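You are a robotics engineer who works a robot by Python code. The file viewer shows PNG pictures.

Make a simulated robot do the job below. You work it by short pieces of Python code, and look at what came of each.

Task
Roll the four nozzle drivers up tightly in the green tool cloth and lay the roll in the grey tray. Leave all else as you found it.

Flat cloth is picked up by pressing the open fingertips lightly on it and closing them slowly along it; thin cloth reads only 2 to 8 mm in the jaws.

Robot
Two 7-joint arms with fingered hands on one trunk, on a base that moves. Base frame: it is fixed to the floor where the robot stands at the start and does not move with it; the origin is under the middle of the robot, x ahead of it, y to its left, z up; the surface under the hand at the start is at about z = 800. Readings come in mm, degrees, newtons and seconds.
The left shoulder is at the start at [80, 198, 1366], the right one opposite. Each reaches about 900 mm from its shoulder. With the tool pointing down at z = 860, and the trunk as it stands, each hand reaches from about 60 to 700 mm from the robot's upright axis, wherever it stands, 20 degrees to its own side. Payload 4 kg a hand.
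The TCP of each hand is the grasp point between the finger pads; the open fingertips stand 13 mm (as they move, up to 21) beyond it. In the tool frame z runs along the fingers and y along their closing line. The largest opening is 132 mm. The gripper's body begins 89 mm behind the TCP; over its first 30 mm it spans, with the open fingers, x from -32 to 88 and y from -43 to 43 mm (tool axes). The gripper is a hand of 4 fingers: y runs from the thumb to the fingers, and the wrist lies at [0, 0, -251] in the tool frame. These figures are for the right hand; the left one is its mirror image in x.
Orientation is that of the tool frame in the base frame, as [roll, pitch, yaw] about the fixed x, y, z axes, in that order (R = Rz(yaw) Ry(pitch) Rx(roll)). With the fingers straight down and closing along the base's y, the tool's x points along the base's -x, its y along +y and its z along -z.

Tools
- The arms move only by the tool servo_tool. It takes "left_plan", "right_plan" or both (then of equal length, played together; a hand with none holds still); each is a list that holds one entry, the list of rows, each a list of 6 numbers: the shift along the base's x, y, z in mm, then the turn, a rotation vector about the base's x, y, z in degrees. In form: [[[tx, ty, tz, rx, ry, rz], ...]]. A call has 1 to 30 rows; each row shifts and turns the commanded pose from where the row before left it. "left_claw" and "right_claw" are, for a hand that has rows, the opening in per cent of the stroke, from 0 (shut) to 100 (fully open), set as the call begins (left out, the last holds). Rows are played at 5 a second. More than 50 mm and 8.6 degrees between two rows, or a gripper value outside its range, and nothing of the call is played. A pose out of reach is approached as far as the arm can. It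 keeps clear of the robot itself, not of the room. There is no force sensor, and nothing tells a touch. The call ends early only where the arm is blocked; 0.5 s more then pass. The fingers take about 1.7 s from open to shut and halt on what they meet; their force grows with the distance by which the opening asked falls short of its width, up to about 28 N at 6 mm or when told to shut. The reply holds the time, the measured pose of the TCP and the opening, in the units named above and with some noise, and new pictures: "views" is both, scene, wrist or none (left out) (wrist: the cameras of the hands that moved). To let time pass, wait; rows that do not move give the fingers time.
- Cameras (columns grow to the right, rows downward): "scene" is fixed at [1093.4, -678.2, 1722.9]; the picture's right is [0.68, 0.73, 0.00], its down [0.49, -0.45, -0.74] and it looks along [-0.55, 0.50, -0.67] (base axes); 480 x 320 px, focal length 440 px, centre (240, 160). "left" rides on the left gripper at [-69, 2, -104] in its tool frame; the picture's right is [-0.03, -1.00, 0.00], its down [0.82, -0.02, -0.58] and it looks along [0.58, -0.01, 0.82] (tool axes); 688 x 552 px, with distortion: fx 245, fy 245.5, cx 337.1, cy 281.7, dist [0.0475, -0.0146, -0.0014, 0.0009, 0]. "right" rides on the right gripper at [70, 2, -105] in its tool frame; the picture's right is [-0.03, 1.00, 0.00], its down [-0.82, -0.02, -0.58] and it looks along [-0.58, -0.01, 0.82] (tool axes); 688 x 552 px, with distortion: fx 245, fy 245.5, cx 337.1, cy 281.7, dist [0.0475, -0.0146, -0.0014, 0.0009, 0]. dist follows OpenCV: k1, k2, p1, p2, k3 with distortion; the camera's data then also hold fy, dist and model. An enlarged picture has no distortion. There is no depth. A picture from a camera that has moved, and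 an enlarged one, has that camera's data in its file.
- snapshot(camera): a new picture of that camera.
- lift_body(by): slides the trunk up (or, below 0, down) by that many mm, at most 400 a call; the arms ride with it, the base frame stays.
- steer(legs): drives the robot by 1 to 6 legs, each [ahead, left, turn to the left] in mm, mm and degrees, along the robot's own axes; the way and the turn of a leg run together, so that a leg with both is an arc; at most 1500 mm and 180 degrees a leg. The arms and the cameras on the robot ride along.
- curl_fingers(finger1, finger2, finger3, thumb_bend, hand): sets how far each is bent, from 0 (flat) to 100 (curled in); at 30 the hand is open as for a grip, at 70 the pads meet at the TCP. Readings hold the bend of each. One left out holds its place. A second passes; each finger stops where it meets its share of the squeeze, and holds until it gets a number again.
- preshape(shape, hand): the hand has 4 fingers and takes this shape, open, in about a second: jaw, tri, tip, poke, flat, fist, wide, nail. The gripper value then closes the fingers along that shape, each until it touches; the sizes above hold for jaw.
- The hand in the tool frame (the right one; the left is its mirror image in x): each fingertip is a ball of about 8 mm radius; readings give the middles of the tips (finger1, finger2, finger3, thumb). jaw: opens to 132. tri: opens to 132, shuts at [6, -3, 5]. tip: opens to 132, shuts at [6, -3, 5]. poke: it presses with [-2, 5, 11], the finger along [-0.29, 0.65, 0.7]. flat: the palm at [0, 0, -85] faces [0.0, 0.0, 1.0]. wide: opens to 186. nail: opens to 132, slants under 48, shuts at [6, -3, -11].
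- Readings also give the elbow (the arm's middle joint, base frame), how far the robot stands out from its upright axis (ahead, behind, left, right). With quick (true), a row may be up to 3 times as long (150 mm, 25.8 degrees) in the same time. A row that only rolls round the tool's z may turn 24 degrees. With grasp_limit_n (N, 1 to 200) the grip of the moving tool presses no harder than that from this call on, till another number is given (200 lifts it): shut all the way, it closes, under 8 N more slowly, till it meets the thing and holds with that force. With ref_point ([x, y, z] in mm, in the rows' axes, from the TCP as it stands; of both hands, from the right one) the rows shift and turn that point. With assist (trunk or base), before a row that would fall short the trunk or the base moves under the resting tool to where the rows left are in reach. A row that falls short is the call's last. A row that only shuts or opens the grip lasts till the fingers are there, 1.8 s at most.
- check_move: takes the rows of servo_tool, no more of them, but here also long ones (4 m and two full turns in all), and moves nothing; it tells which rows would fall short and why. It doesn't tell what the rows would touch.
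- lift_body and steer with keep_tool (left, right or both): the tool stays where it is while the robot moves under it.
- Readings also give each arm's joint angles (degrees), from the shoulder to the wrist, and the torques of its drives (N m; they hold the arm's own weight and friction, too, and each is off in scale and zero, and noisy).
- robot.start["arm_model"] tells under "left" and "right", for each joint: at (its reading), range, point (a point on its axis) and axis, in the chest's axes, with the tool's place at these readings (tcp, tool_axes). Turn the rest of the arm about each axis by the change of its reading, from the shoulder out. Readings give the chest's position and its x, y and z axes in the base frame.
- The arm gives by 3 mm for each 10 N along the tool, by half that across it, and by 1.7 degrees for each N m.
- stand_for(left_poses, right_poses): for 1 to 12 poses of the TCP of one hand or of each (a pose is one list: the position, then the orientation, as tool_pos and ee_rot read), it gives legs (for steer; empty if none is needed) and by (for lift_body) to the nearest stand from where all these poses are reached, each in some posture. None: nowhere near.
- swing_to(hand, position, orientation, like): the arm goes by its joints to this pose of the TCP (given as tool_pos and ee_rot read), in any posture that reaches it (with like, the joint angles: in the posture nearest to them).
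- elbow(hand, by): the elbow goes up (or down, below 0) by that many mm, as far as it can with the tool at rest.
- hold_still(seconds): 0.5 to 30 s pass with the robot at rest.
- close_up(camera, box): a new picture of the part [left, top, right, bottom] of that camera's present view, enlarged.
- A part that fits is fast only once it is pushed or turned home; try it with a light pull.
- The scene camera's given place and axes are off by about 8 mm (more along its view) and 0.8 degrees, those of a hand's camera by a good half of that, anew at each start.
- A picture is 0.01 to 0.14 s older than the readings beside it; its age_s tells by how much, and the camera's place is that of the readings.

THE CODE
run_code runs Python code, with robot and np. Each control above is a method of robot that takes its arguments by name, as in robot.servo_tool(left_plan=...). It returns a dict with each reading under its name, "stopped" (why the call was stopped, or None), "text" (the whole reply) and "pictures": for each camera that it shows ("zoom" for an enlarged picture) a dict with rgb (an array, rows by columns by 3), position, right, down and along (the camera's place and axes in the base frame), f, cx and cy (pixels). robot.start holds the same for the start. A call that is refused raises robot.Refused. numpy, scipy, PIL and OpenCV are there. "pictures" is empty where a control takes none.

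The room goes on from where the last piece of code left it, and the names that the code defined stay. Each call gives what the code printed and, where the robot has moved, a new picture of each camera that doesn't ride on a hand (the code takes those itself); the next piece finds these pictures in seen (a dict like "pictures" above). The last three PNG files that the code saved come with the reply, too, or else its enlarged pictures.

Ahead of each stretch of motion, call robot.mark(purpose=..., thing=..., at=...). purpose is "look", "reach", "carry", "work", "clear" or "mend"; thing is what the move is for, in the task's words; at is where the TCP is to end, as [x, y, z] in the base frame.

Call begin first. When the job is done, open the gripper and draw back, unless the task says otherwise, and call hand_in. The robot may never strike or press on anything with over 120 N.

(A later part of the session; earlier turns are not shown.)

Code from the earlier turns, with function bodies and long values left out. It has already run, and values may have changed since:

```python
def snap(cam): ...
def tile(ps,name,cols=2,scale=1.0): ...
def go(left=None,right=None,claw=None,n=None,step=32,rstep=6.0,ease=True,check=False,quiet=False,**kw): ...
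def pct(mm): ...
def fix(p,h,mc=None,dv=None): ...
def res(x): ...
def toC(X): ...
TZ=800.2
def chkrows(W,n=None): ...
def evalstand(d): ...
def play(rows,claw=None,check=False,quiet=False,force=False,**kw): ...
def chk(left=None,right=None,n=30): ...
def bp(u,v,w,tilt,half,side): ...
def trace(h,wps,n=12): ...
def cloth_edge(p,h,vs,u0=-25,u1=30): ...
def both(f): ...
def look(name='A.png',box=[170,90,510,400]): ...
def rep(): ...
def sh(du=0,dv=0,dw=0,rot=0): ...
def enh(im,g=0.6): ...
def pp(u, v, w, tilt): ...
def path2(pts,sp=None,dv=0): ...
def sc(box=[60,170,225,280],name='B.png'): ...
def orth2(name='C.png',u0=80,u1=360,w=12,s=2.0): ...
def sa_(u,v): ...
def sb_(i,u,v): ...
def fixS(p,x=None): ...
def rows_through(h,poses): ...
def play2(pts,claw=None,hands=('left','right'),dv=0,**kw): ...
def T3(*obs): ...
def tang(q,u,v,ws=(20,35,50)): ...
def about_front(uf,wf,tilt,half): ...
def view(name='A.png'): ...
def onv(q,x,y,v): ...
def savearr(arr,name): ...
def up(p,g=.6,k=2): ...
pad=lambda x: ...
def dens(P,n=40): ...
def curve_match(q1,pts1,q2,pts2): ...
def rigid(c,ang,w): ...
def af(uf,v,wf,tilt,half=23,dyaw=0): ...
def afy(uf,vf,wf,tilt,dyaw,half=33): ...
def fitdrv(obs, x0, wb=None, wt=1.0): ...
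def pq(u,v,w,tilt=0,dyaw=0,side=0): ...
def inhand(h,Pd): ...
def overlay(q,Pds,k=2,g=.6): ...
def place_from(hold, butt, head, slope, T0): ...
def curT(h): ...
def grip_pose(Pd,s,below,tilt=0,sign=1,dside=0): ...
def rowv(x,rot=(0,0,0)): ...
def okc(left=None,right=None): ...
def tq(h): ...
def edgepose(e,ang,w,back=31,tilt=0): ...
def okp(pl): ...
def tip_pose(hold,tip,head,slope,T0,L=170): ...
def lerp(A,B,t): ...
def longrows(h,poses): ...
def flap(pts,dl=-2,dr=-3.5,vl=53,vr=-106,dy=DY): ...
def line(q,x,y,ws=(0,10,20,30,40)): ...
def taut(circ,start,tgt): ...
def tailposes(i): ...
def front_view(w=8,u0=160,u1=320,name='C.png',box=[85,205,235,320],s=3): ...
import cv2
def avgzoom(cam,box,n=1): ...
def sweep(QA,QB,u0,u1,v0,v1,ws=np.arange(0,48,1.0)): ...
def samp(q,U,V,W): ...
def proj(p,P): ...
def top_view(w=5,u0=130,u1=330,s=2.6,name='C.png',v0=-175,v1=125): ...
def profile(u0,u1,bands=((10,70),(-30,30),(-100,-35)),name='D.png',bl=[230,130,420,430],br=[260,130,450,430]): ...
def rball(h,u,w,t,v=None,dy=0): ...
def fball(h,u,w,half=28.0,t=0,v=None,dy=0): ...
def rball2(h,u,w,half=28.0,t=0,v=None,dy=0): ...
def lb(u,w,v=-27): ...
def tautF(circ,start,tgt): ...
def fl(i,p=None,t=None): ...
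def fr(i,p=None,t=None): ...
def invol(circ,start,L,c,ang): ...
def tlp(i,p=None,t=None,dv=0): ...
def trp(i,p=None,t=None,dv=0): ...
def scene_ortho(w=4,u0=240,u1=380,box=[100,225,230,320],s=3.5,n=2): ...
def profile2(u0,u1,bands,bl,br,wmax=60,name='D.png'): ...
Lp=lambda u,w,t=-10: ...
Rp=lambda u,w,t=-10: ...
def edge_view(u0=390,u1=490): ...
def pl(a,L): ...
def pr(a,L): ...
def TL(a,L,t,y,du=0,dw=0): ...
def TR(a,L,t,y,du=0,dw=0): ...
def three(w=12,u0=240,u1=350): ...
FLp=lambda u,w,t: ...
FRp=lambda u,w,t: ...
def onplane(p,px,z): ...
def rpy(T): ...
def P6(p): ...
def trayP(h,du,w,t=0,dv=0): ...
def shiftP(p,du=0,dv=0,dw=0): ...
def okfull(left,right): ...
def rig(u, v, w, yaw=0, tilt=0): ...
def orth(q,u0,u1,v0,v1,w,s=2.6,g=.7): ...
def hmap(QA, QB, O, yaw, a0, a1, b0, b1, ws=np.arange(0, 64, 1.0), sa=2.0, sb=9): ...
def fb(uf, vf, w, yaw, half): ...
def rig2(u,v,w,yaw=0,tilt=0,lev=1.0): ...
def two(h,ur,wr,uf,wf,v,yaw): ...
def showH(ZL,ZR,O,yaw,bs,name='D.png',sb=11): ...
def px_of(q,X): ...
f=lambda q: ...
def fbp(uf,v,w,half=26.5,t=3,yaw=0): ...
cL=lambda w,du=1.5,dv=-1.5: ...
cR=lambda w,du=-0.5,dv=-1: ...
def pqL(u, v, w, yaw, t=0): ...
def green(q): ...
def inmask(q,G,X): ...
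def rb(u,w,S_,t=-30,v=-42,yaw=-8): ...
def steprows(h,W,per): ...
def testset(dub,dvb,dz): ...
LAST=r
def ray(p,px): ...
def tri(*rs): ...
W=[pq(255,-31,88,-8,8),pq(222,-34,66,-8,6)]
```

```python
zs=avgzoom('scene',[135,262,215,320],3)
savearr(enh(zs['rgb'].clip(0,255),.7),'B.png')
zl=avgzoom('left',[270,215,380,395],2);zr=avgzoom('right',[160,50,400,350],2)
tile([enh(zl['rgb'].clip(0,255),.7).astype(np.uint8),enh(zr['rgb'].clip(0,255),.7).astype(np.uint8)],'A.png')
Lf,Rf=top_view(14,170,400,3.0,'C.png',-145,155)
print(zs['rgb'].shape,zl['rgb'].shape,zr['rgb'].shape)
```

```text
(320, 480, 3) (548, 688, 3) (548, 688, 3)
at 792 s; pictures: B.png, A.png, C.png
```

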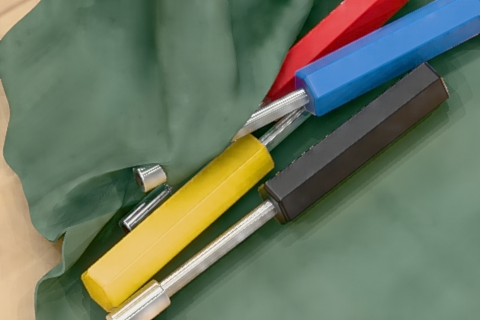

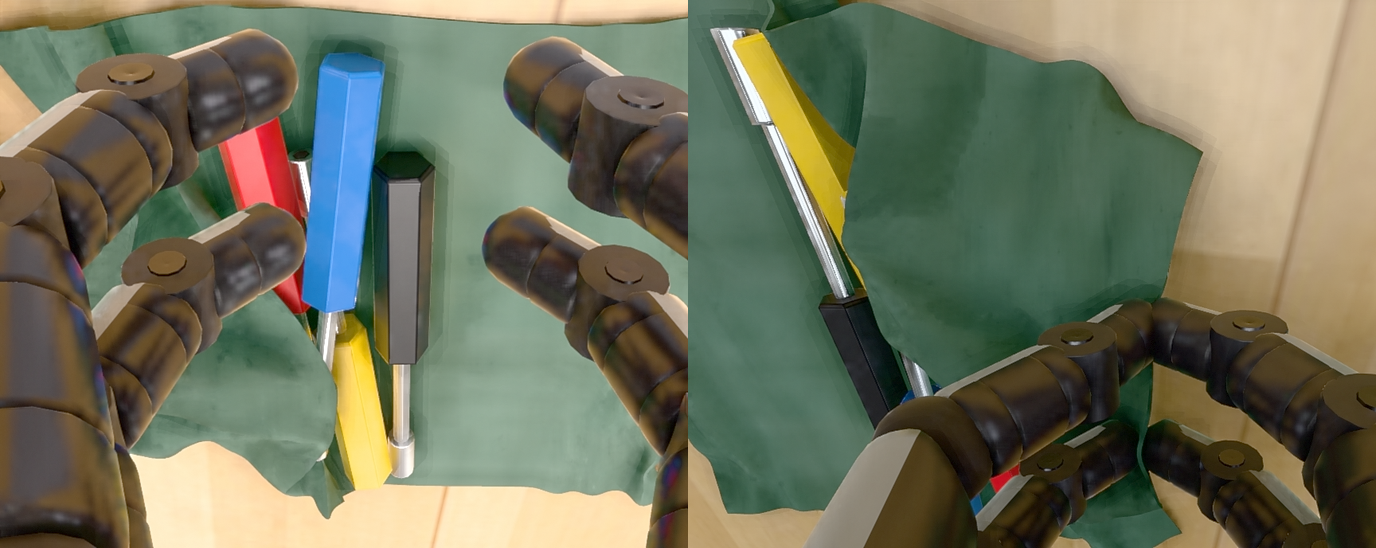

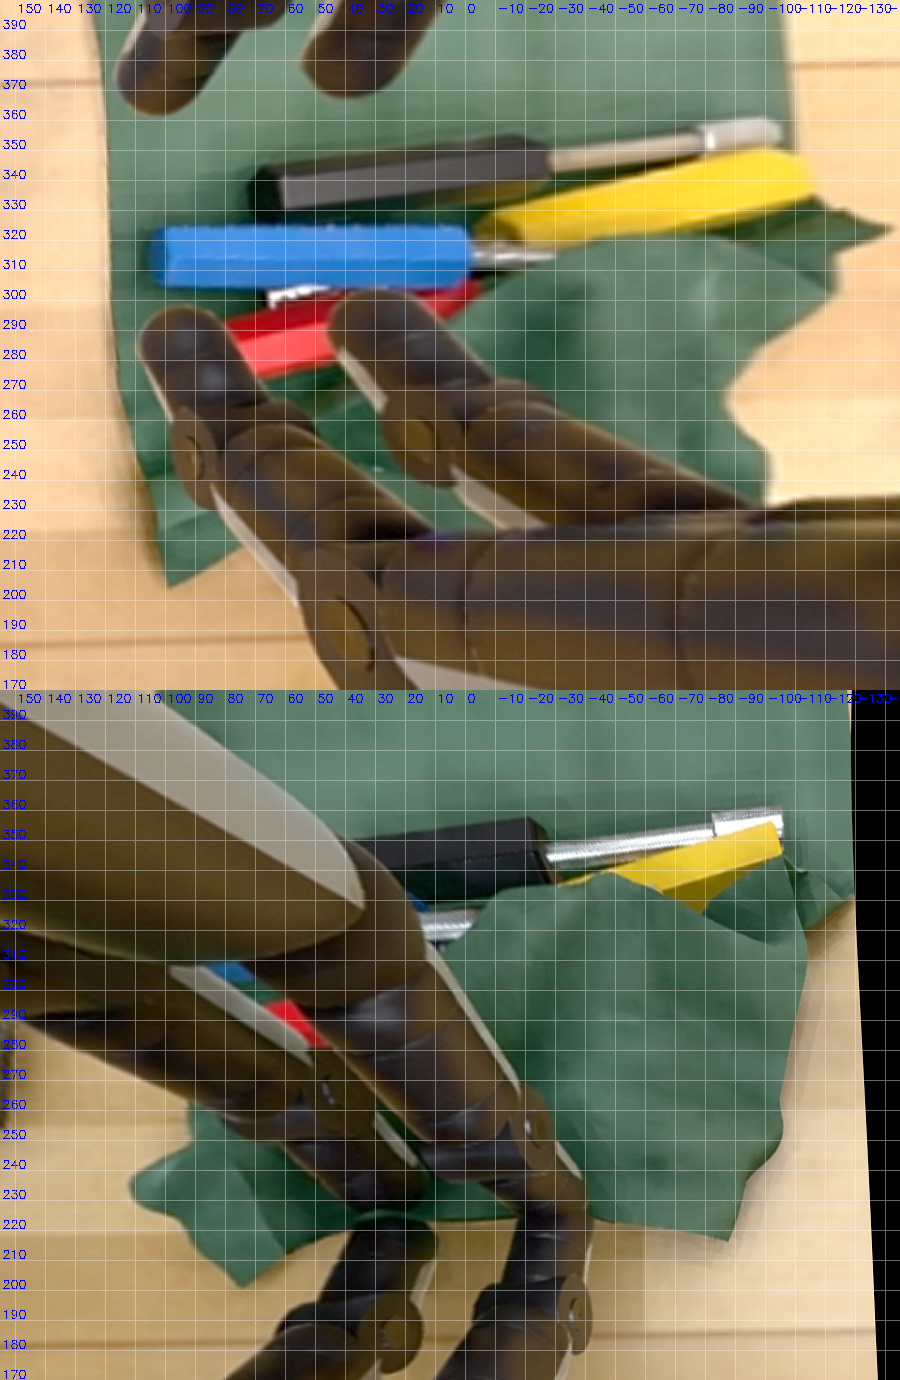

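```python
zs2=avgzoom('scene',[165,250,235,300],3)
savearr(cv2.resize(enh(zs2['rgb'].clip(0,255),.7),None,fx=2.5,fy=2.5,interpolation=cv2.INTER_CUBIC),'B.png')
```

```text
at 792 s; pictures: B.png
```

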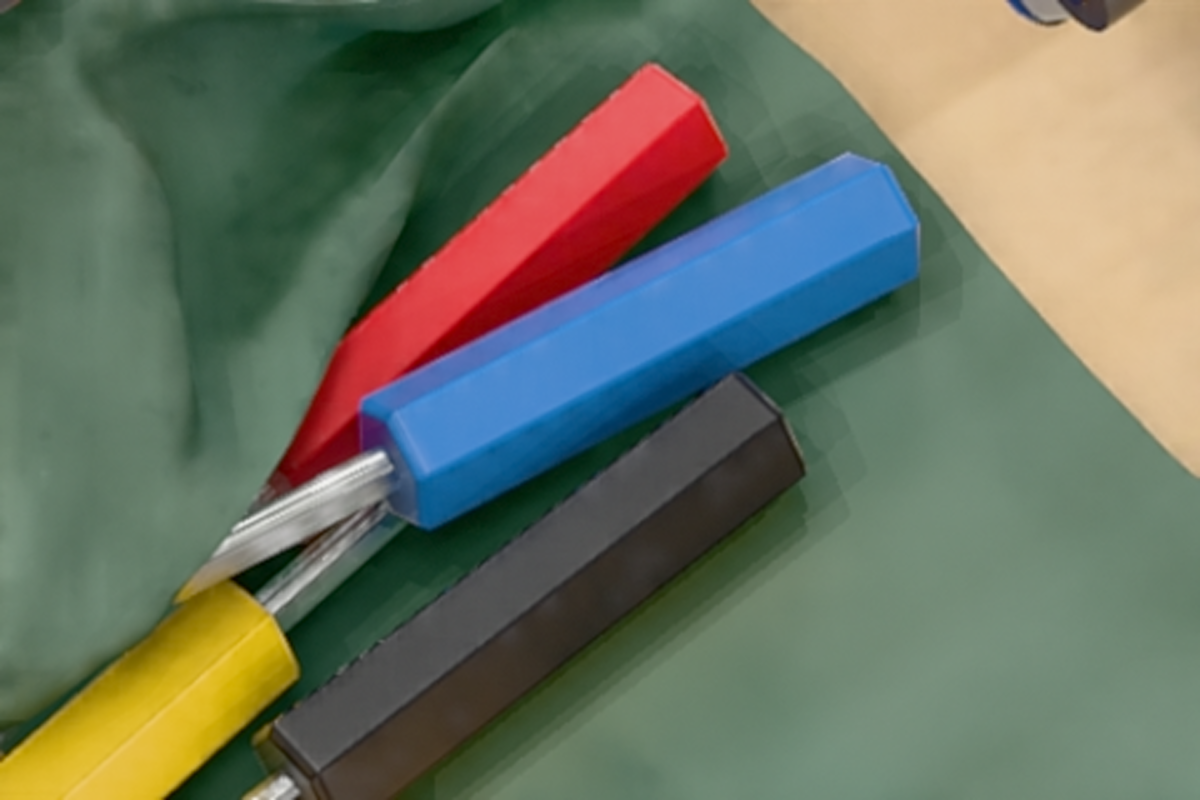

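```python
S2=fixS(zs2);ZL=fix(zl,'left');S1=fixS(zs)
s=lambda x,y:(x/2.5,y/2.5)
print('blue butt',tri(ray(S2,s(880,215)),ray(ZL,(352,67))))
print('blue front',tri(ray(S2,s(392,463)),ray(ZL,(333,305))))
print('black butt',tri(ray(S2,s(762,428)),ray(ZL,(404,166))))
print('black front',tri(ray(S2,s(290,780)),ray(ZL,(402,355))))
print('blue socket scene ray',[np.round(toC(onplane(S1,(142,181),TZ+w)),0) for w in (20,25,30,35)])
print('red butt',[np.round(toC(onplane(S2,s(685,115),TZ+w)),0) for w in (11,)], 'red socket',np.round(toC(onplane(S1,(125,226),TZ+8)),0))
print('yellow butt',np.round(toC(onplane(S1,(97,291),TZ+11)),0),np.round(toC(onplane(ZL,(370,480),TZ+11)),0),'yellow socket',np.round(toC(onplane(ZL,(301,157),TZ+8)),0))
```

```text
blue butt (array([315. ,  99.4,  11.8]), 0.1)
blue front (array([316.3,  11.2,  24.9]), 0.1)
black butt (array([335.6,  63.9,  10.1]), 0.3)
black front (array([346.3, -25.1,  12.8]), 0.5)
blue socket scene ray [array([309., -65.,  20.]), array([312., -66.,  25.]), array([315., -67.,  30.]), array([318., -68.,  35.])]
red butt [array([280.,  86.,  11.])] red socket [316. -79.   8.]
yellow butt [ 337. -103.   11.] [ 343. -113.   11.] yellow socket [301.  63.   8.]
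at 792 s; pictures: none, as the robot has not moved
```

```python
W=[pq(200,-37,48,-6,5),pq(184,-39,30,-4,5)]
robot.mark(purpose='mend',thing='green tool cloth, lay inner flap back',at=[float(x) for x in W[-1][0]])
r=go(right=W,n=6,quiet=True)
a,b=view('A.png')
z=sc([100,240,260,320])
rep()
```

```text
left tcp [323.3 125.  111.8] cmd [325.  125.  110.2] open 35.2 tips [[298.0, 106.0, 106.0], [296.0, 141.0, 107.0], [352.0, 109.0, 107.0], [348.0, 145.0, 107.0]] tq [11.45, 11.63, 5.21]
right tcp [183.4 -37.9  35.3] cmd [183.6 -39.   35.2] open 0.0 tips [[180.0, -57.0, 29.0], [177.0, -21.0, 29.0], [188.0, -57.0, 31.0], [190.0, -19.0, 31.0]] tq [-1.1, 6.99, 5.31]
at 794 s; pictures: scene, A.png, B.png
```

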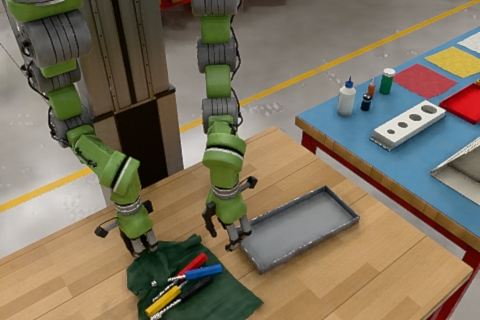

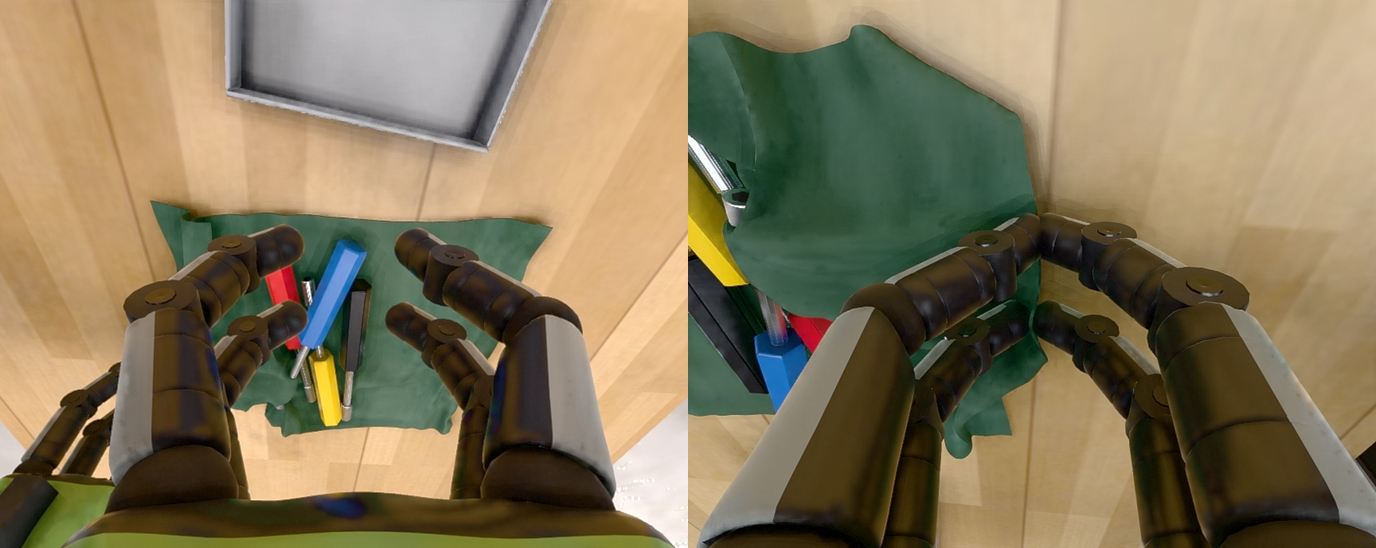

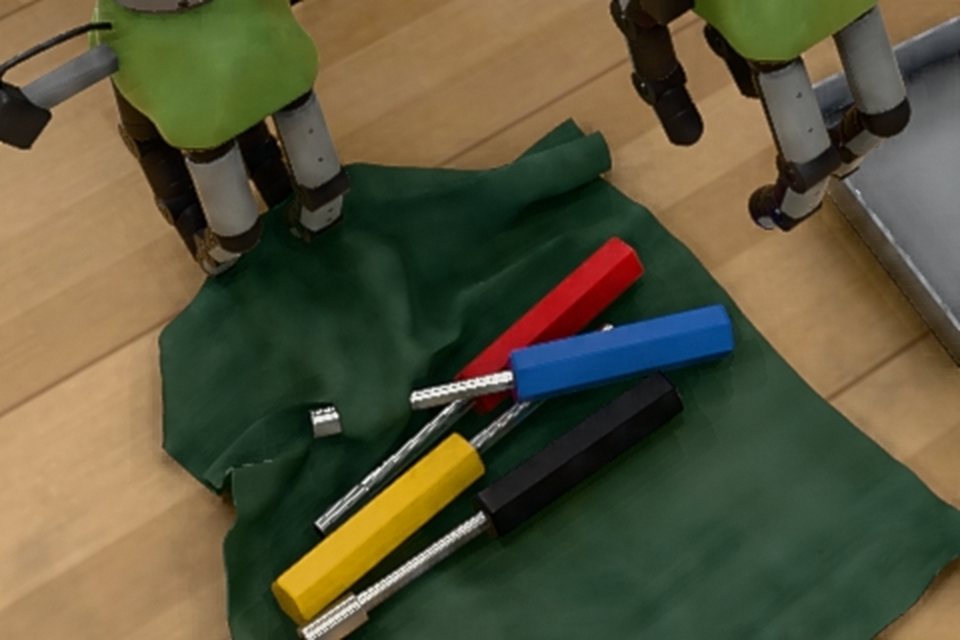

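```python
zs2=avgzoom('scene',[145,268,230,320],3)
savearr(cv2.resize(enh(zs2['rgb'].clip(0,255),.7),None,fx=2.5,fy=2.5,interpolation=cv2.INTER_CUBIC),'B.png')
zl=avgzoom('left',[270,215,380,395],2);zr=avgzoom('right',[100,100,300,420],2)
tile([enh(zl['rgb'].clip(0,255),.7).astype(np.uint8),enh(zr['rgb'].clip(0,255),.7).astype(np.uint8)],'A.png')
Lf,Rf=top_view(3,150,490,2.2,'C.png',-145,155)
```

```text
at 794 s; pictures: B.png, A.png, C.png
```

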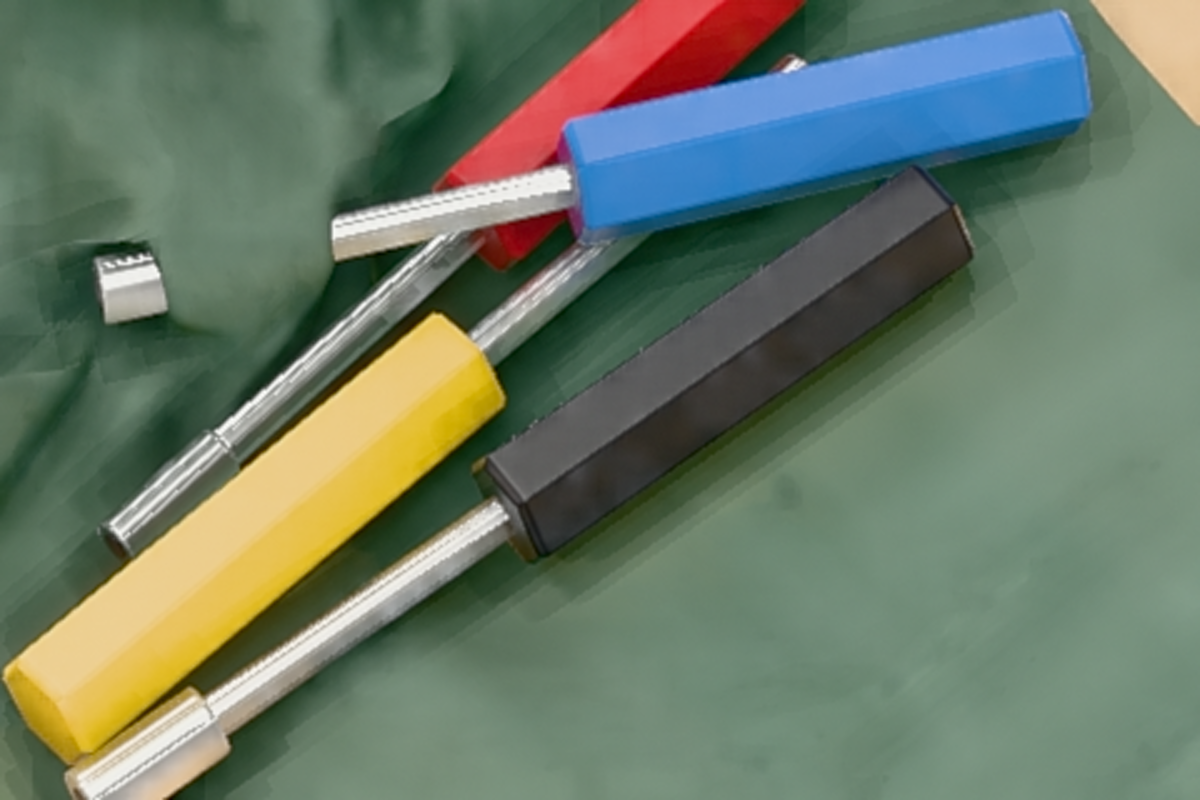

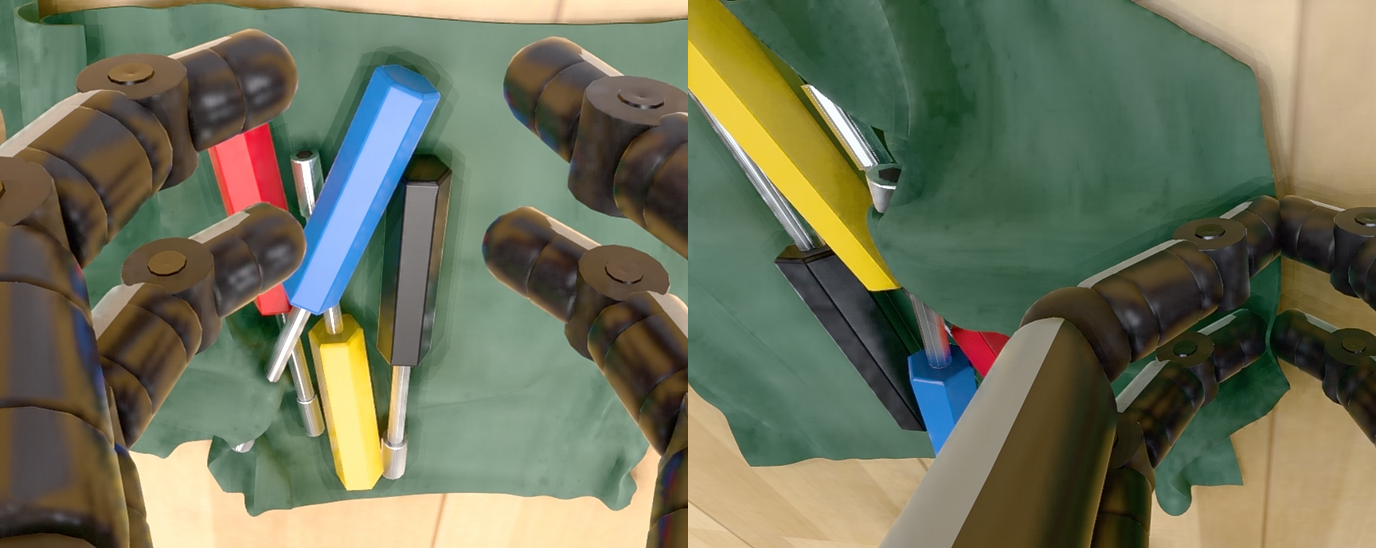

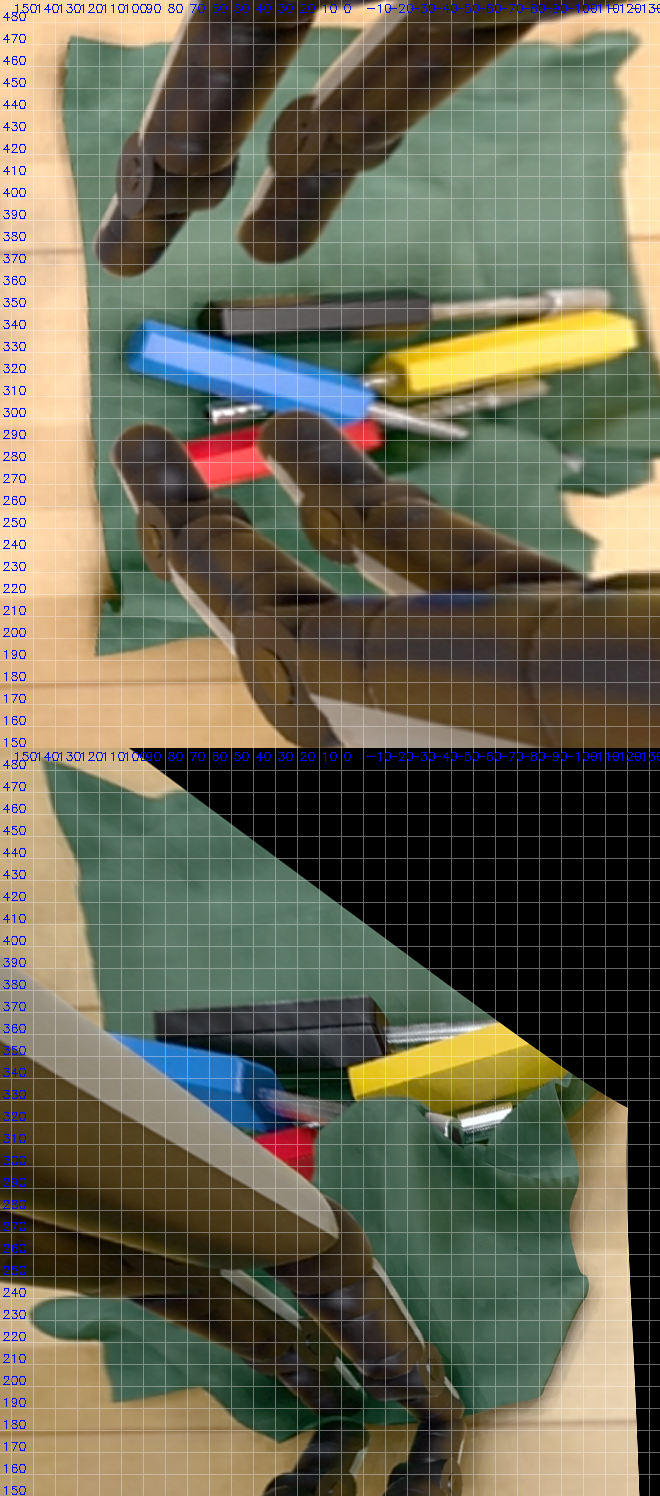

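```python
S2=fixS(zs2);ZL=fix(zl,'left');ZR=fix(zr,'right')
print('blue butt',tri(ray(S2,s(1072,66)),ray(ZL,(407,82))))
print('blue front',tri(ray(S2,s(575,187)),ray(ZL,(304,303))))
print('blue entry',tri(ray(S2,s(335,238)),ray(ZL,(272,380))))
print('blue sock',tri(ray(S2,s(102,290)),ray(ZL,(243,447)),ray(ZR,(882-688,176))))
print('black butt',tri(ray(S2,s(940,215)),ray(ZL,(430,168))),'front',tri(ray(S2,s(505,515)),ray(ZL,(401,358))))
print('red front',tri(ray(S2,s(475,232)),ray(ZL,(279,308))),'sock',tri(ray(S2,s(115,542)),ray(ZL,(316,432))))
print('yellow front',tri(ray(S2,s(470,355)),ray(ZL,(335,326))),'butt',tri(ray(S2,s(45,715)),ray(ZL,(361,478))), 'sock',np.round(toC(onplane(ZL,(305,156),TZ+8)),0))
```

```text
blue butt (array([332.5,  97.6,  14.3]), 0.1)
blue front (array([307.1,  11.9,  24.5]), 1.2)
blue entry (array([296. , -26.6,  29.1]), 0.1)
blue sock (array([285.4, -63.7,  33.7]), 0.6)
black butt (array([343.7,  64.1,  11.3]), 1.5) front (array([347.2, -26.5,  12.1]), 0.7)
red front (array([297.3,  -3.2,  12.6]), 1.1) sock (array([314.6, -79.9,  11.6]), 0.7)
yellow front (array([317.9, -14.8,   9.8]), 0.8) butt (array([ 337.7, -104.4,   16.4]), 0.3) sock [302.  63.   8.]
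at 794 s; pictures: none, as the robot has not moved
```

```python
B0=np.array([332.5,97.6,14.3]);B1=np.array([285.4,-63.7,33.7]);ax=(B1-B0)/np.linalg.norm(B1-B0)
g=B0+ax*(15-18)
gl=pq(g[0]+1.5,g[1],16.0,0,-16.3)
robot.mark(purpose='mend',thing='blue nozzle driver caught in the cloth',at=[float(x) for x in gl[0]])
r=go(right=[pq(178,-40,15,-3,4)],left=[pq(g[0]+1.5,g[1]+2,62,0,-16.3)],claw={'left':pct(31)},n=6,quiet=True)
r=play({'right':[sh()]*2},claw={'right':pct(12)},quiet=True)
a,b=view('A.png')
z=sc([100,240,260,320])
rep()
```

```text
left tcp [332.6 103.4  69.3] cmd [334.8 102.5  67.2] open 31.2 tips [[306.0, 93.0, 64.0], [316.0, 127.0, 64.0], [350.0, 80.0, 65.0], [360.0, 115.0, 65.0]] tq [12.29, 11.36, 5.4]
right tcp [176.9 -37.6  18.8] cmd [177.7 -40.   20.2] open 9.3 tips [[174.0, -55.0, 16.0], [168.0, -20.0, 16.0], [184.0, -19.0, 16.0], [186.0, -56.0, 17.0]] tq [-0.53, 6.43, 5.77]
at 797 s; pictures: scene, A.png, B.png
```

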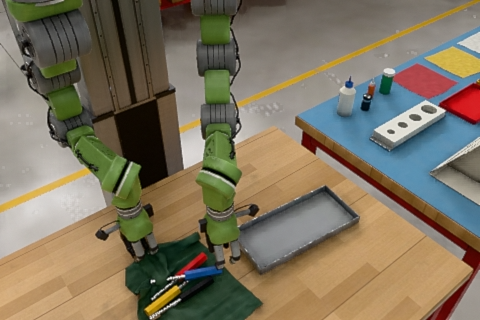

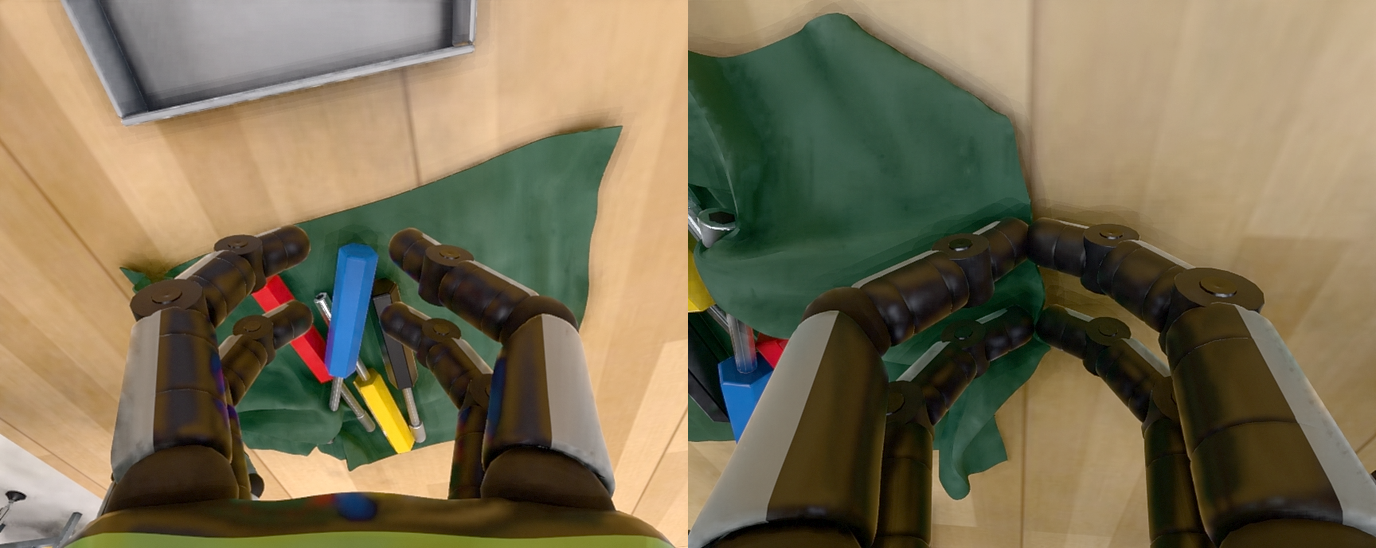

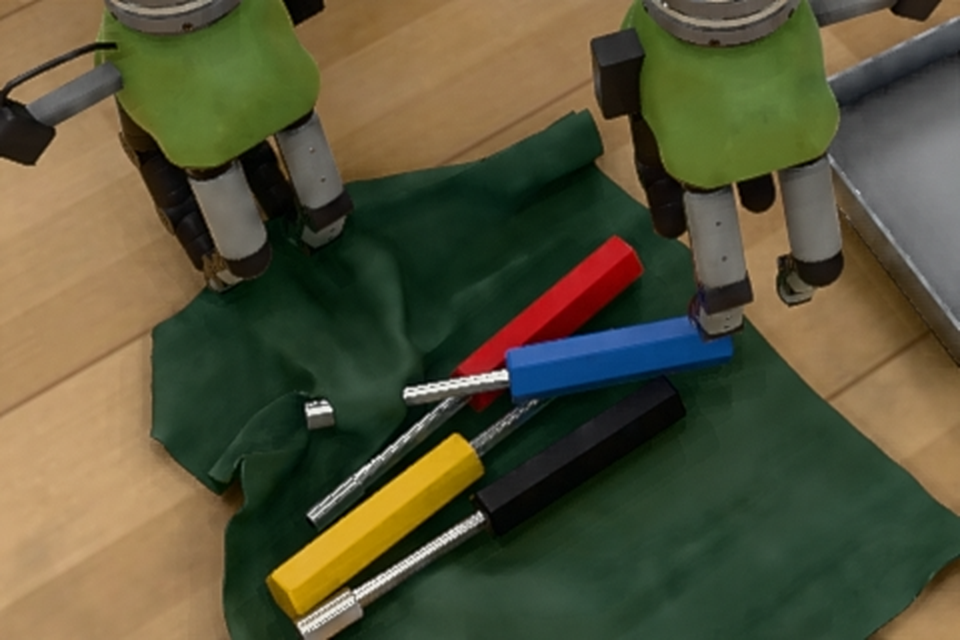

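```python
r=go(right=[pq(176,-42,42,0,3),pq(228,-70,48,0,0)],claw={'right':pct(14)},n=6,quiet=True)
zs2=avgzoom('scene',[145,268,230,320],2)
savearr(cv2.resize(enh(zs2['rgb'].clip(0,255),.7),None,fx=2.5,fy=2.5,interpolation=cv2.INTER_CUBIC),'B.png')
zl=avgzoom('left',[270,215,400,405],2);zr=avgzoom('right',[150,50,530,470],1)
tile([enh(zl['rgb'].clip(0,255),.7).astype(np.uint8),enh(zr['rgb'].clip(0,255),.7).astype(np.uint8)],'A.png')
Lf,Rf=top_view(14,150,400,2.6,'C.png',-145,155)
rep()
```

```text
left tcp [332.8 103.3  69.2] cmd [334.8 102.5  67.2] open 31.2 tips [[306.0, 92.0, 64.0], [316.0, 127.0, 64.0], [350.0, 80.0, 65.0], [360.0, 115.0, 65.0]] tq [11.81, 11.96, 5.49]
right tcp [230.9 -68.8  53.4] cmd [228.  -70.   53.2] open 13.7 tips [[217.0, -87.0, 49.0], [215.0, -50.0, 49.0], [246.0, -88.0, 48.0], [246.0, -51.0, 49.0]] tq [2.1, 8.67, 5.37]
at 798 s; pictures: scene, B.png, A.png, C.png
```

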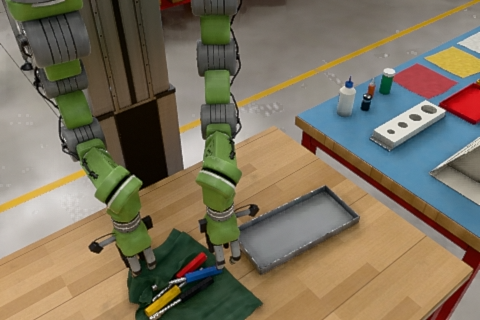

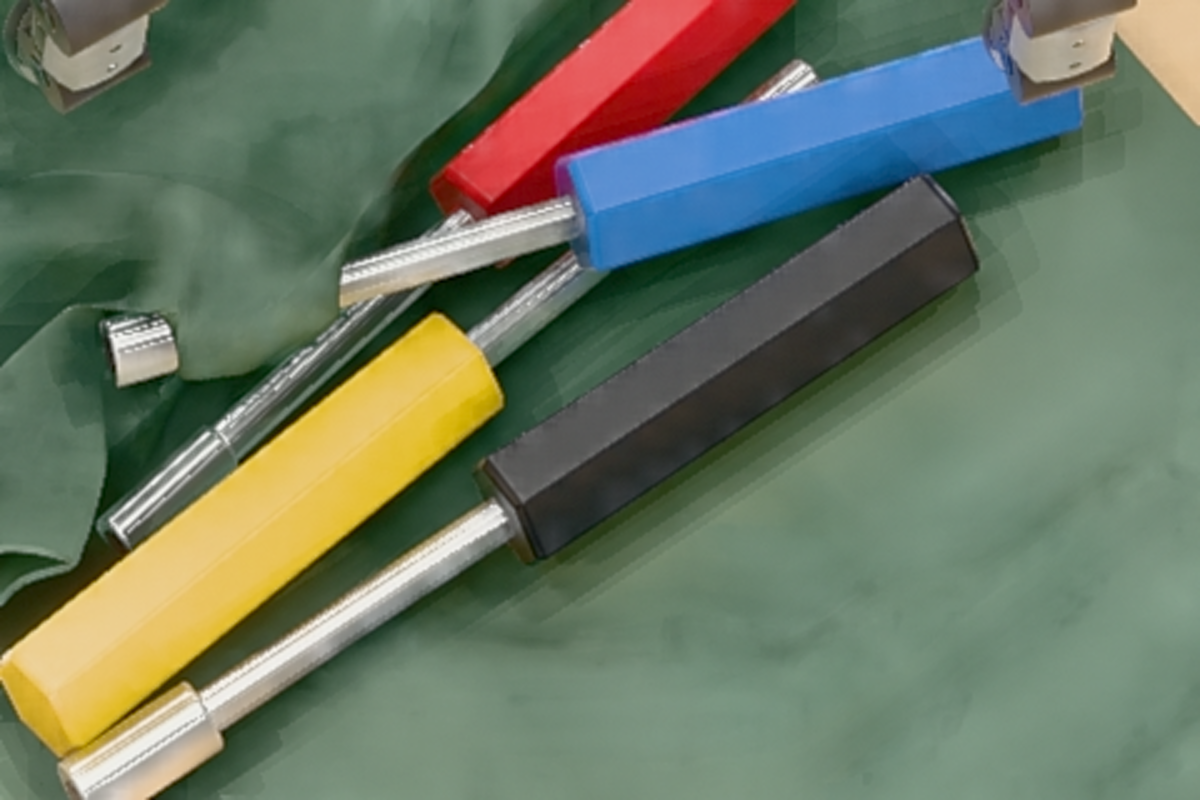

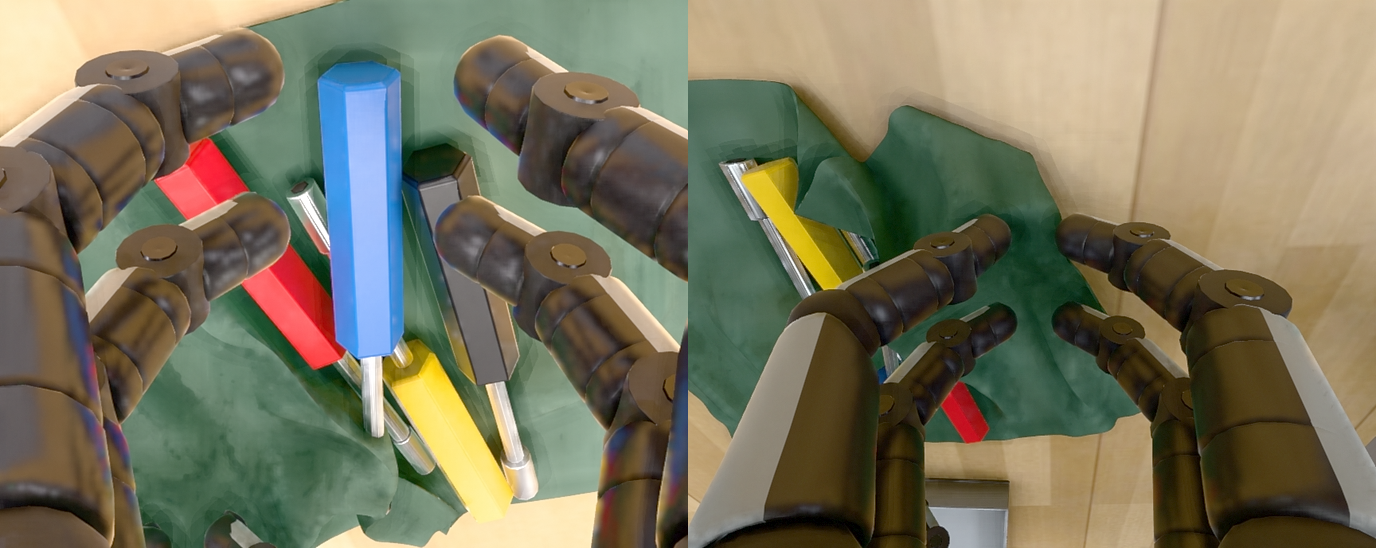

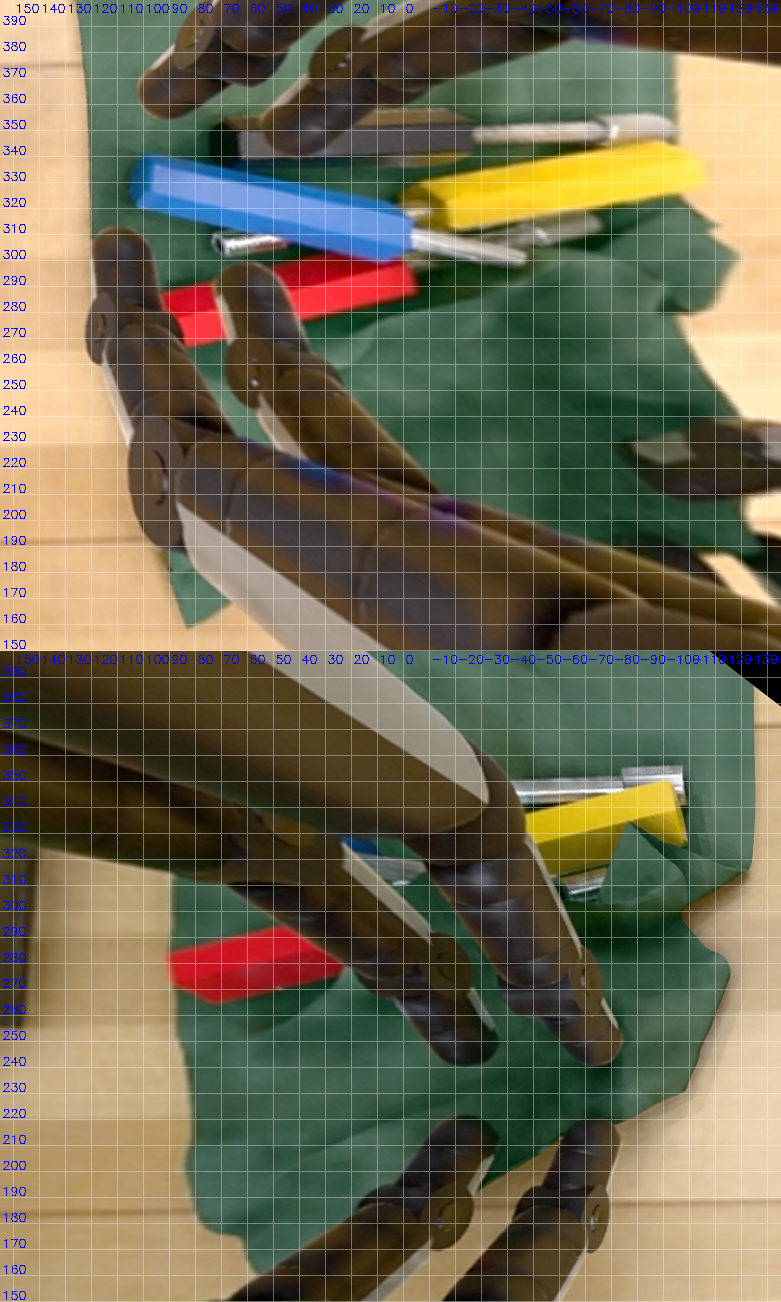

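```python
S2=fixS(zs2);ZL=fix(zl,'left')
print('blue front',tri(ray(S2,s(575,217)),ray(ZL,(371,350))))
print('blue entry',tri(ray(S2,s(343,285)),ray(ZL,(376,435))))
print('blue butt',[np.round(toC(onplane(ZL,(359,76),TZ+w)),1) for w in (12,14)])
print('blue sock',[np.round(toC(onplane(S2,s(110,352),TZ+w)),1) for w in (22,26,30)])
Lf=fix(snap('left'),'left');Rf=fix(snap('right'),'right');S=fixS(avgzoom('scene',[105,215,265,320],2))
savearr(np.hstack([orth(q,140,400,-150,150,2,2.4) for q in (Rf,S)]),'C.png')
savearr(enh(S['rgb'].clip(0,255),.7),'B.png')
```

```text
blue front (array([312.4,   9.5,  23.1]), 0.2)
blue entry (array([304. , -29.5,  26.9]), 0.6)
blue butt [array([331.1,  99.2,  12. ]), array([331.3, 100.1,  14. ])]
blue sock [array([288.3, -66. ,  22. ]), array([290.9, -66.8,  26. ]), array([293.5, -67.5,  30. ])]
at 798 s; pictures: C.png, B.png
```

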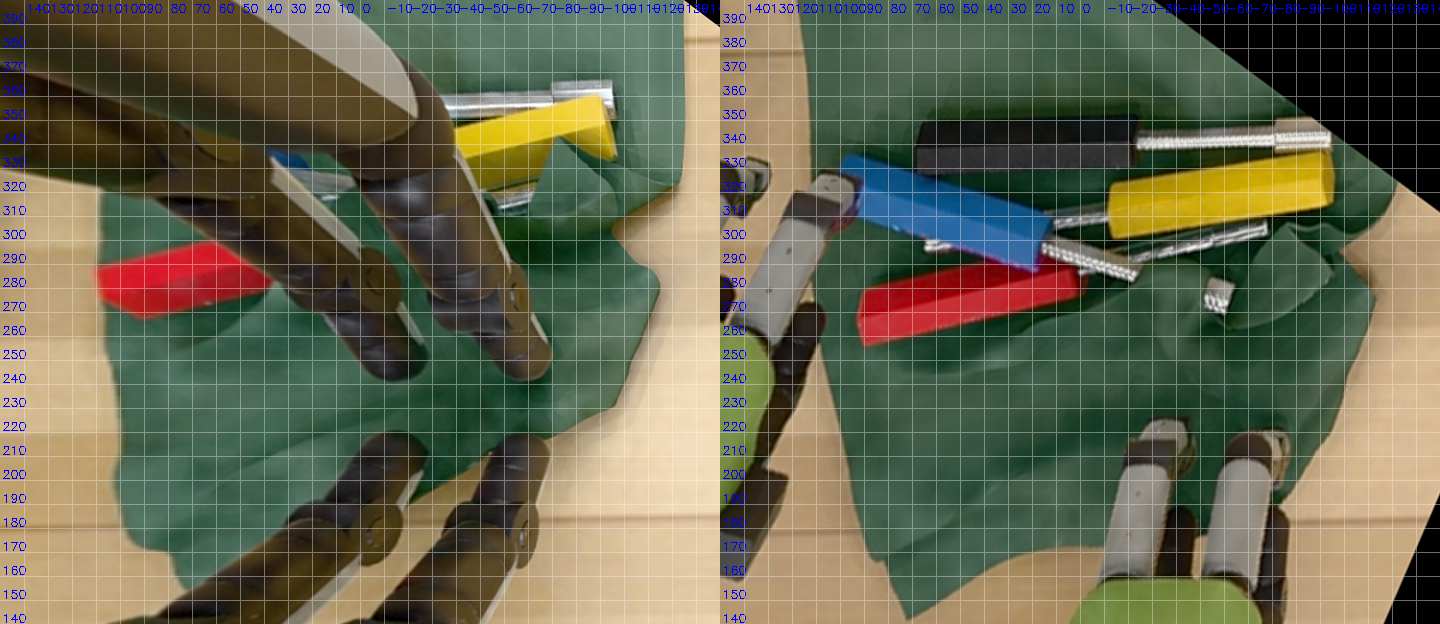

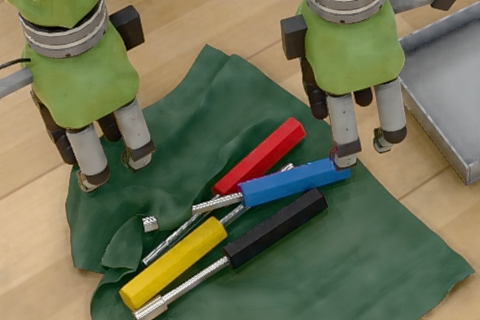

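```python
B0=np.array([331.2,99.3,12.3]);B1=np.array([312.4,9.5,23.1]);ax=(B1-B0)/np.linalg.norm(B1-B0)
g=B0+ax*(18-18)
gl=pq(g[0]+1.5,g[1]-1,13.0,0,-11.8)
robot.mark(purpose='mend',thing='blue nozzle driver caught in the cloth',at=[float(x) for x in gl[0]])
r=go(left=[gl],right=[pq(240,-78,30,0,0)],n=5,quiet=True)
r=play({'left':[sh()]*5},claw={'left':0},quiet=True,grasp_limit_n=20)
a,b=view('A.png')
z=sc([100,240,260,320])
rep()
```

```text
left tcp [331.4  96.9  19. ] cmd [332.7  98.3  18.2] open 5.6 tips [[313.0, 82.0, 15.0], [332.0, 116.0, 14.0], [342.0, 76.0, 14.0], [341.0, 112.0, 15.0]] tq [12.49, 11.06, 5.36]
right tcp [238.1 -76.6  34.5] cmd [240.  -78.   35.2] open 13.7 tips [[224.0, -95.0, 30.0], [223.0, -58.0, 30.0], [253.0, -96.0, 29.0], [253.0, -59.0, 30.0]] tq [3.01, 8.89, 5.31]
at 807 s; pictures: scene, A.png, B.png
```

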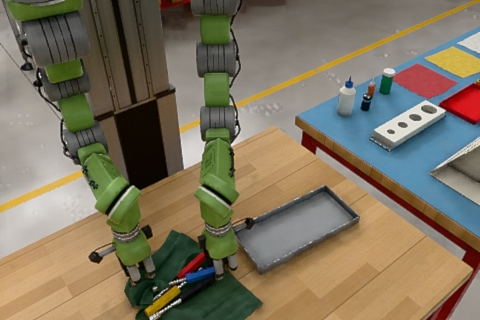

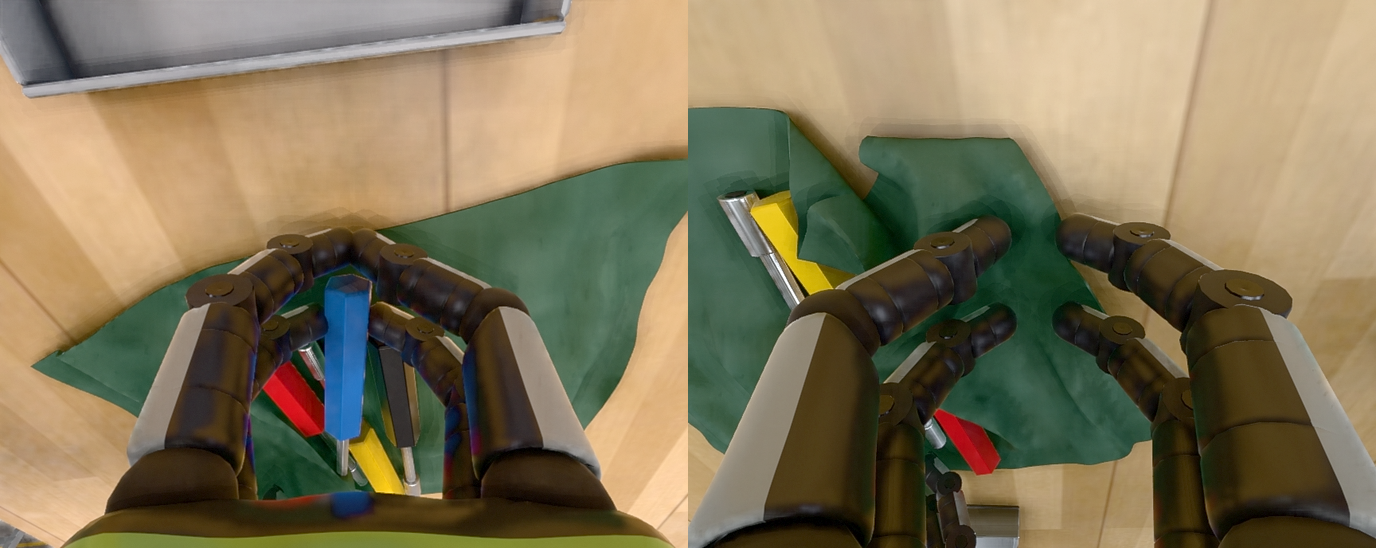

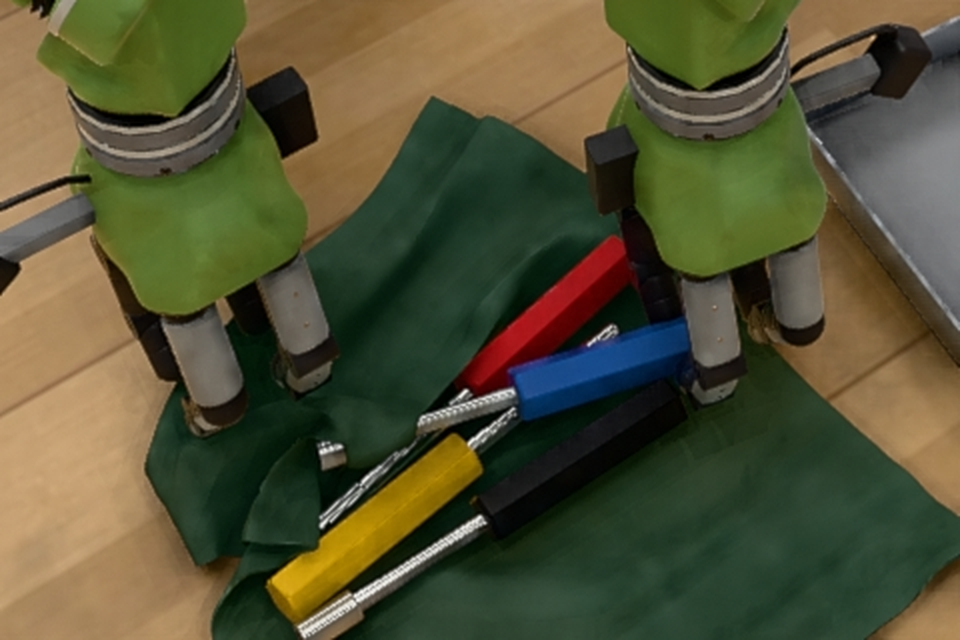

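```python
r=go(right=[pq(246,-78,7.0,0,0)],n=4,quiet=True)
q0=LAST['left_joint torques']
d=-ax*np.array([1,1,0]);d/=np.linalg.norm(d)
r=play({'left':[sh(d[0]*k,d[1]*k,0) for k in (5,8,8,7)]},quiet=True)
a,b=view('A.png')
z=sc([100,240,260,320])
rep();print(q0,LAST['left_joint torques'])
```

```text
left tcp [336.7 125.5  20.2] cmd [338.4 125.7  18.2] open 5.6 tips [[318.0, 111.0, 17.0], [337.0, 144.0, 15.0], [347.0, 105.0, 16.0], [346.0, 141.0, 16.0]] tq [12.66, 11.15, 5.97]
right tcp [245.4 -76.5  15.4] cmd [246.  -78.   12.2] open 14.2 tips [[230.0, -94.0, 11.0], [230.0, -58.0, 11.0], [261.0, -94.0, 11.0], [261.0, -58.0, 11.0]] tq [1.71, 6.67, 3.16]
[-0.99, 12.47, 10.86, 5.58, 0.06, 0.0, 0.03] [-0.8, 12.66, 11.15, 5.97, -0.25, -0.05, 0.01]
at 811 s; pictures: scene, A.png, B.png
```

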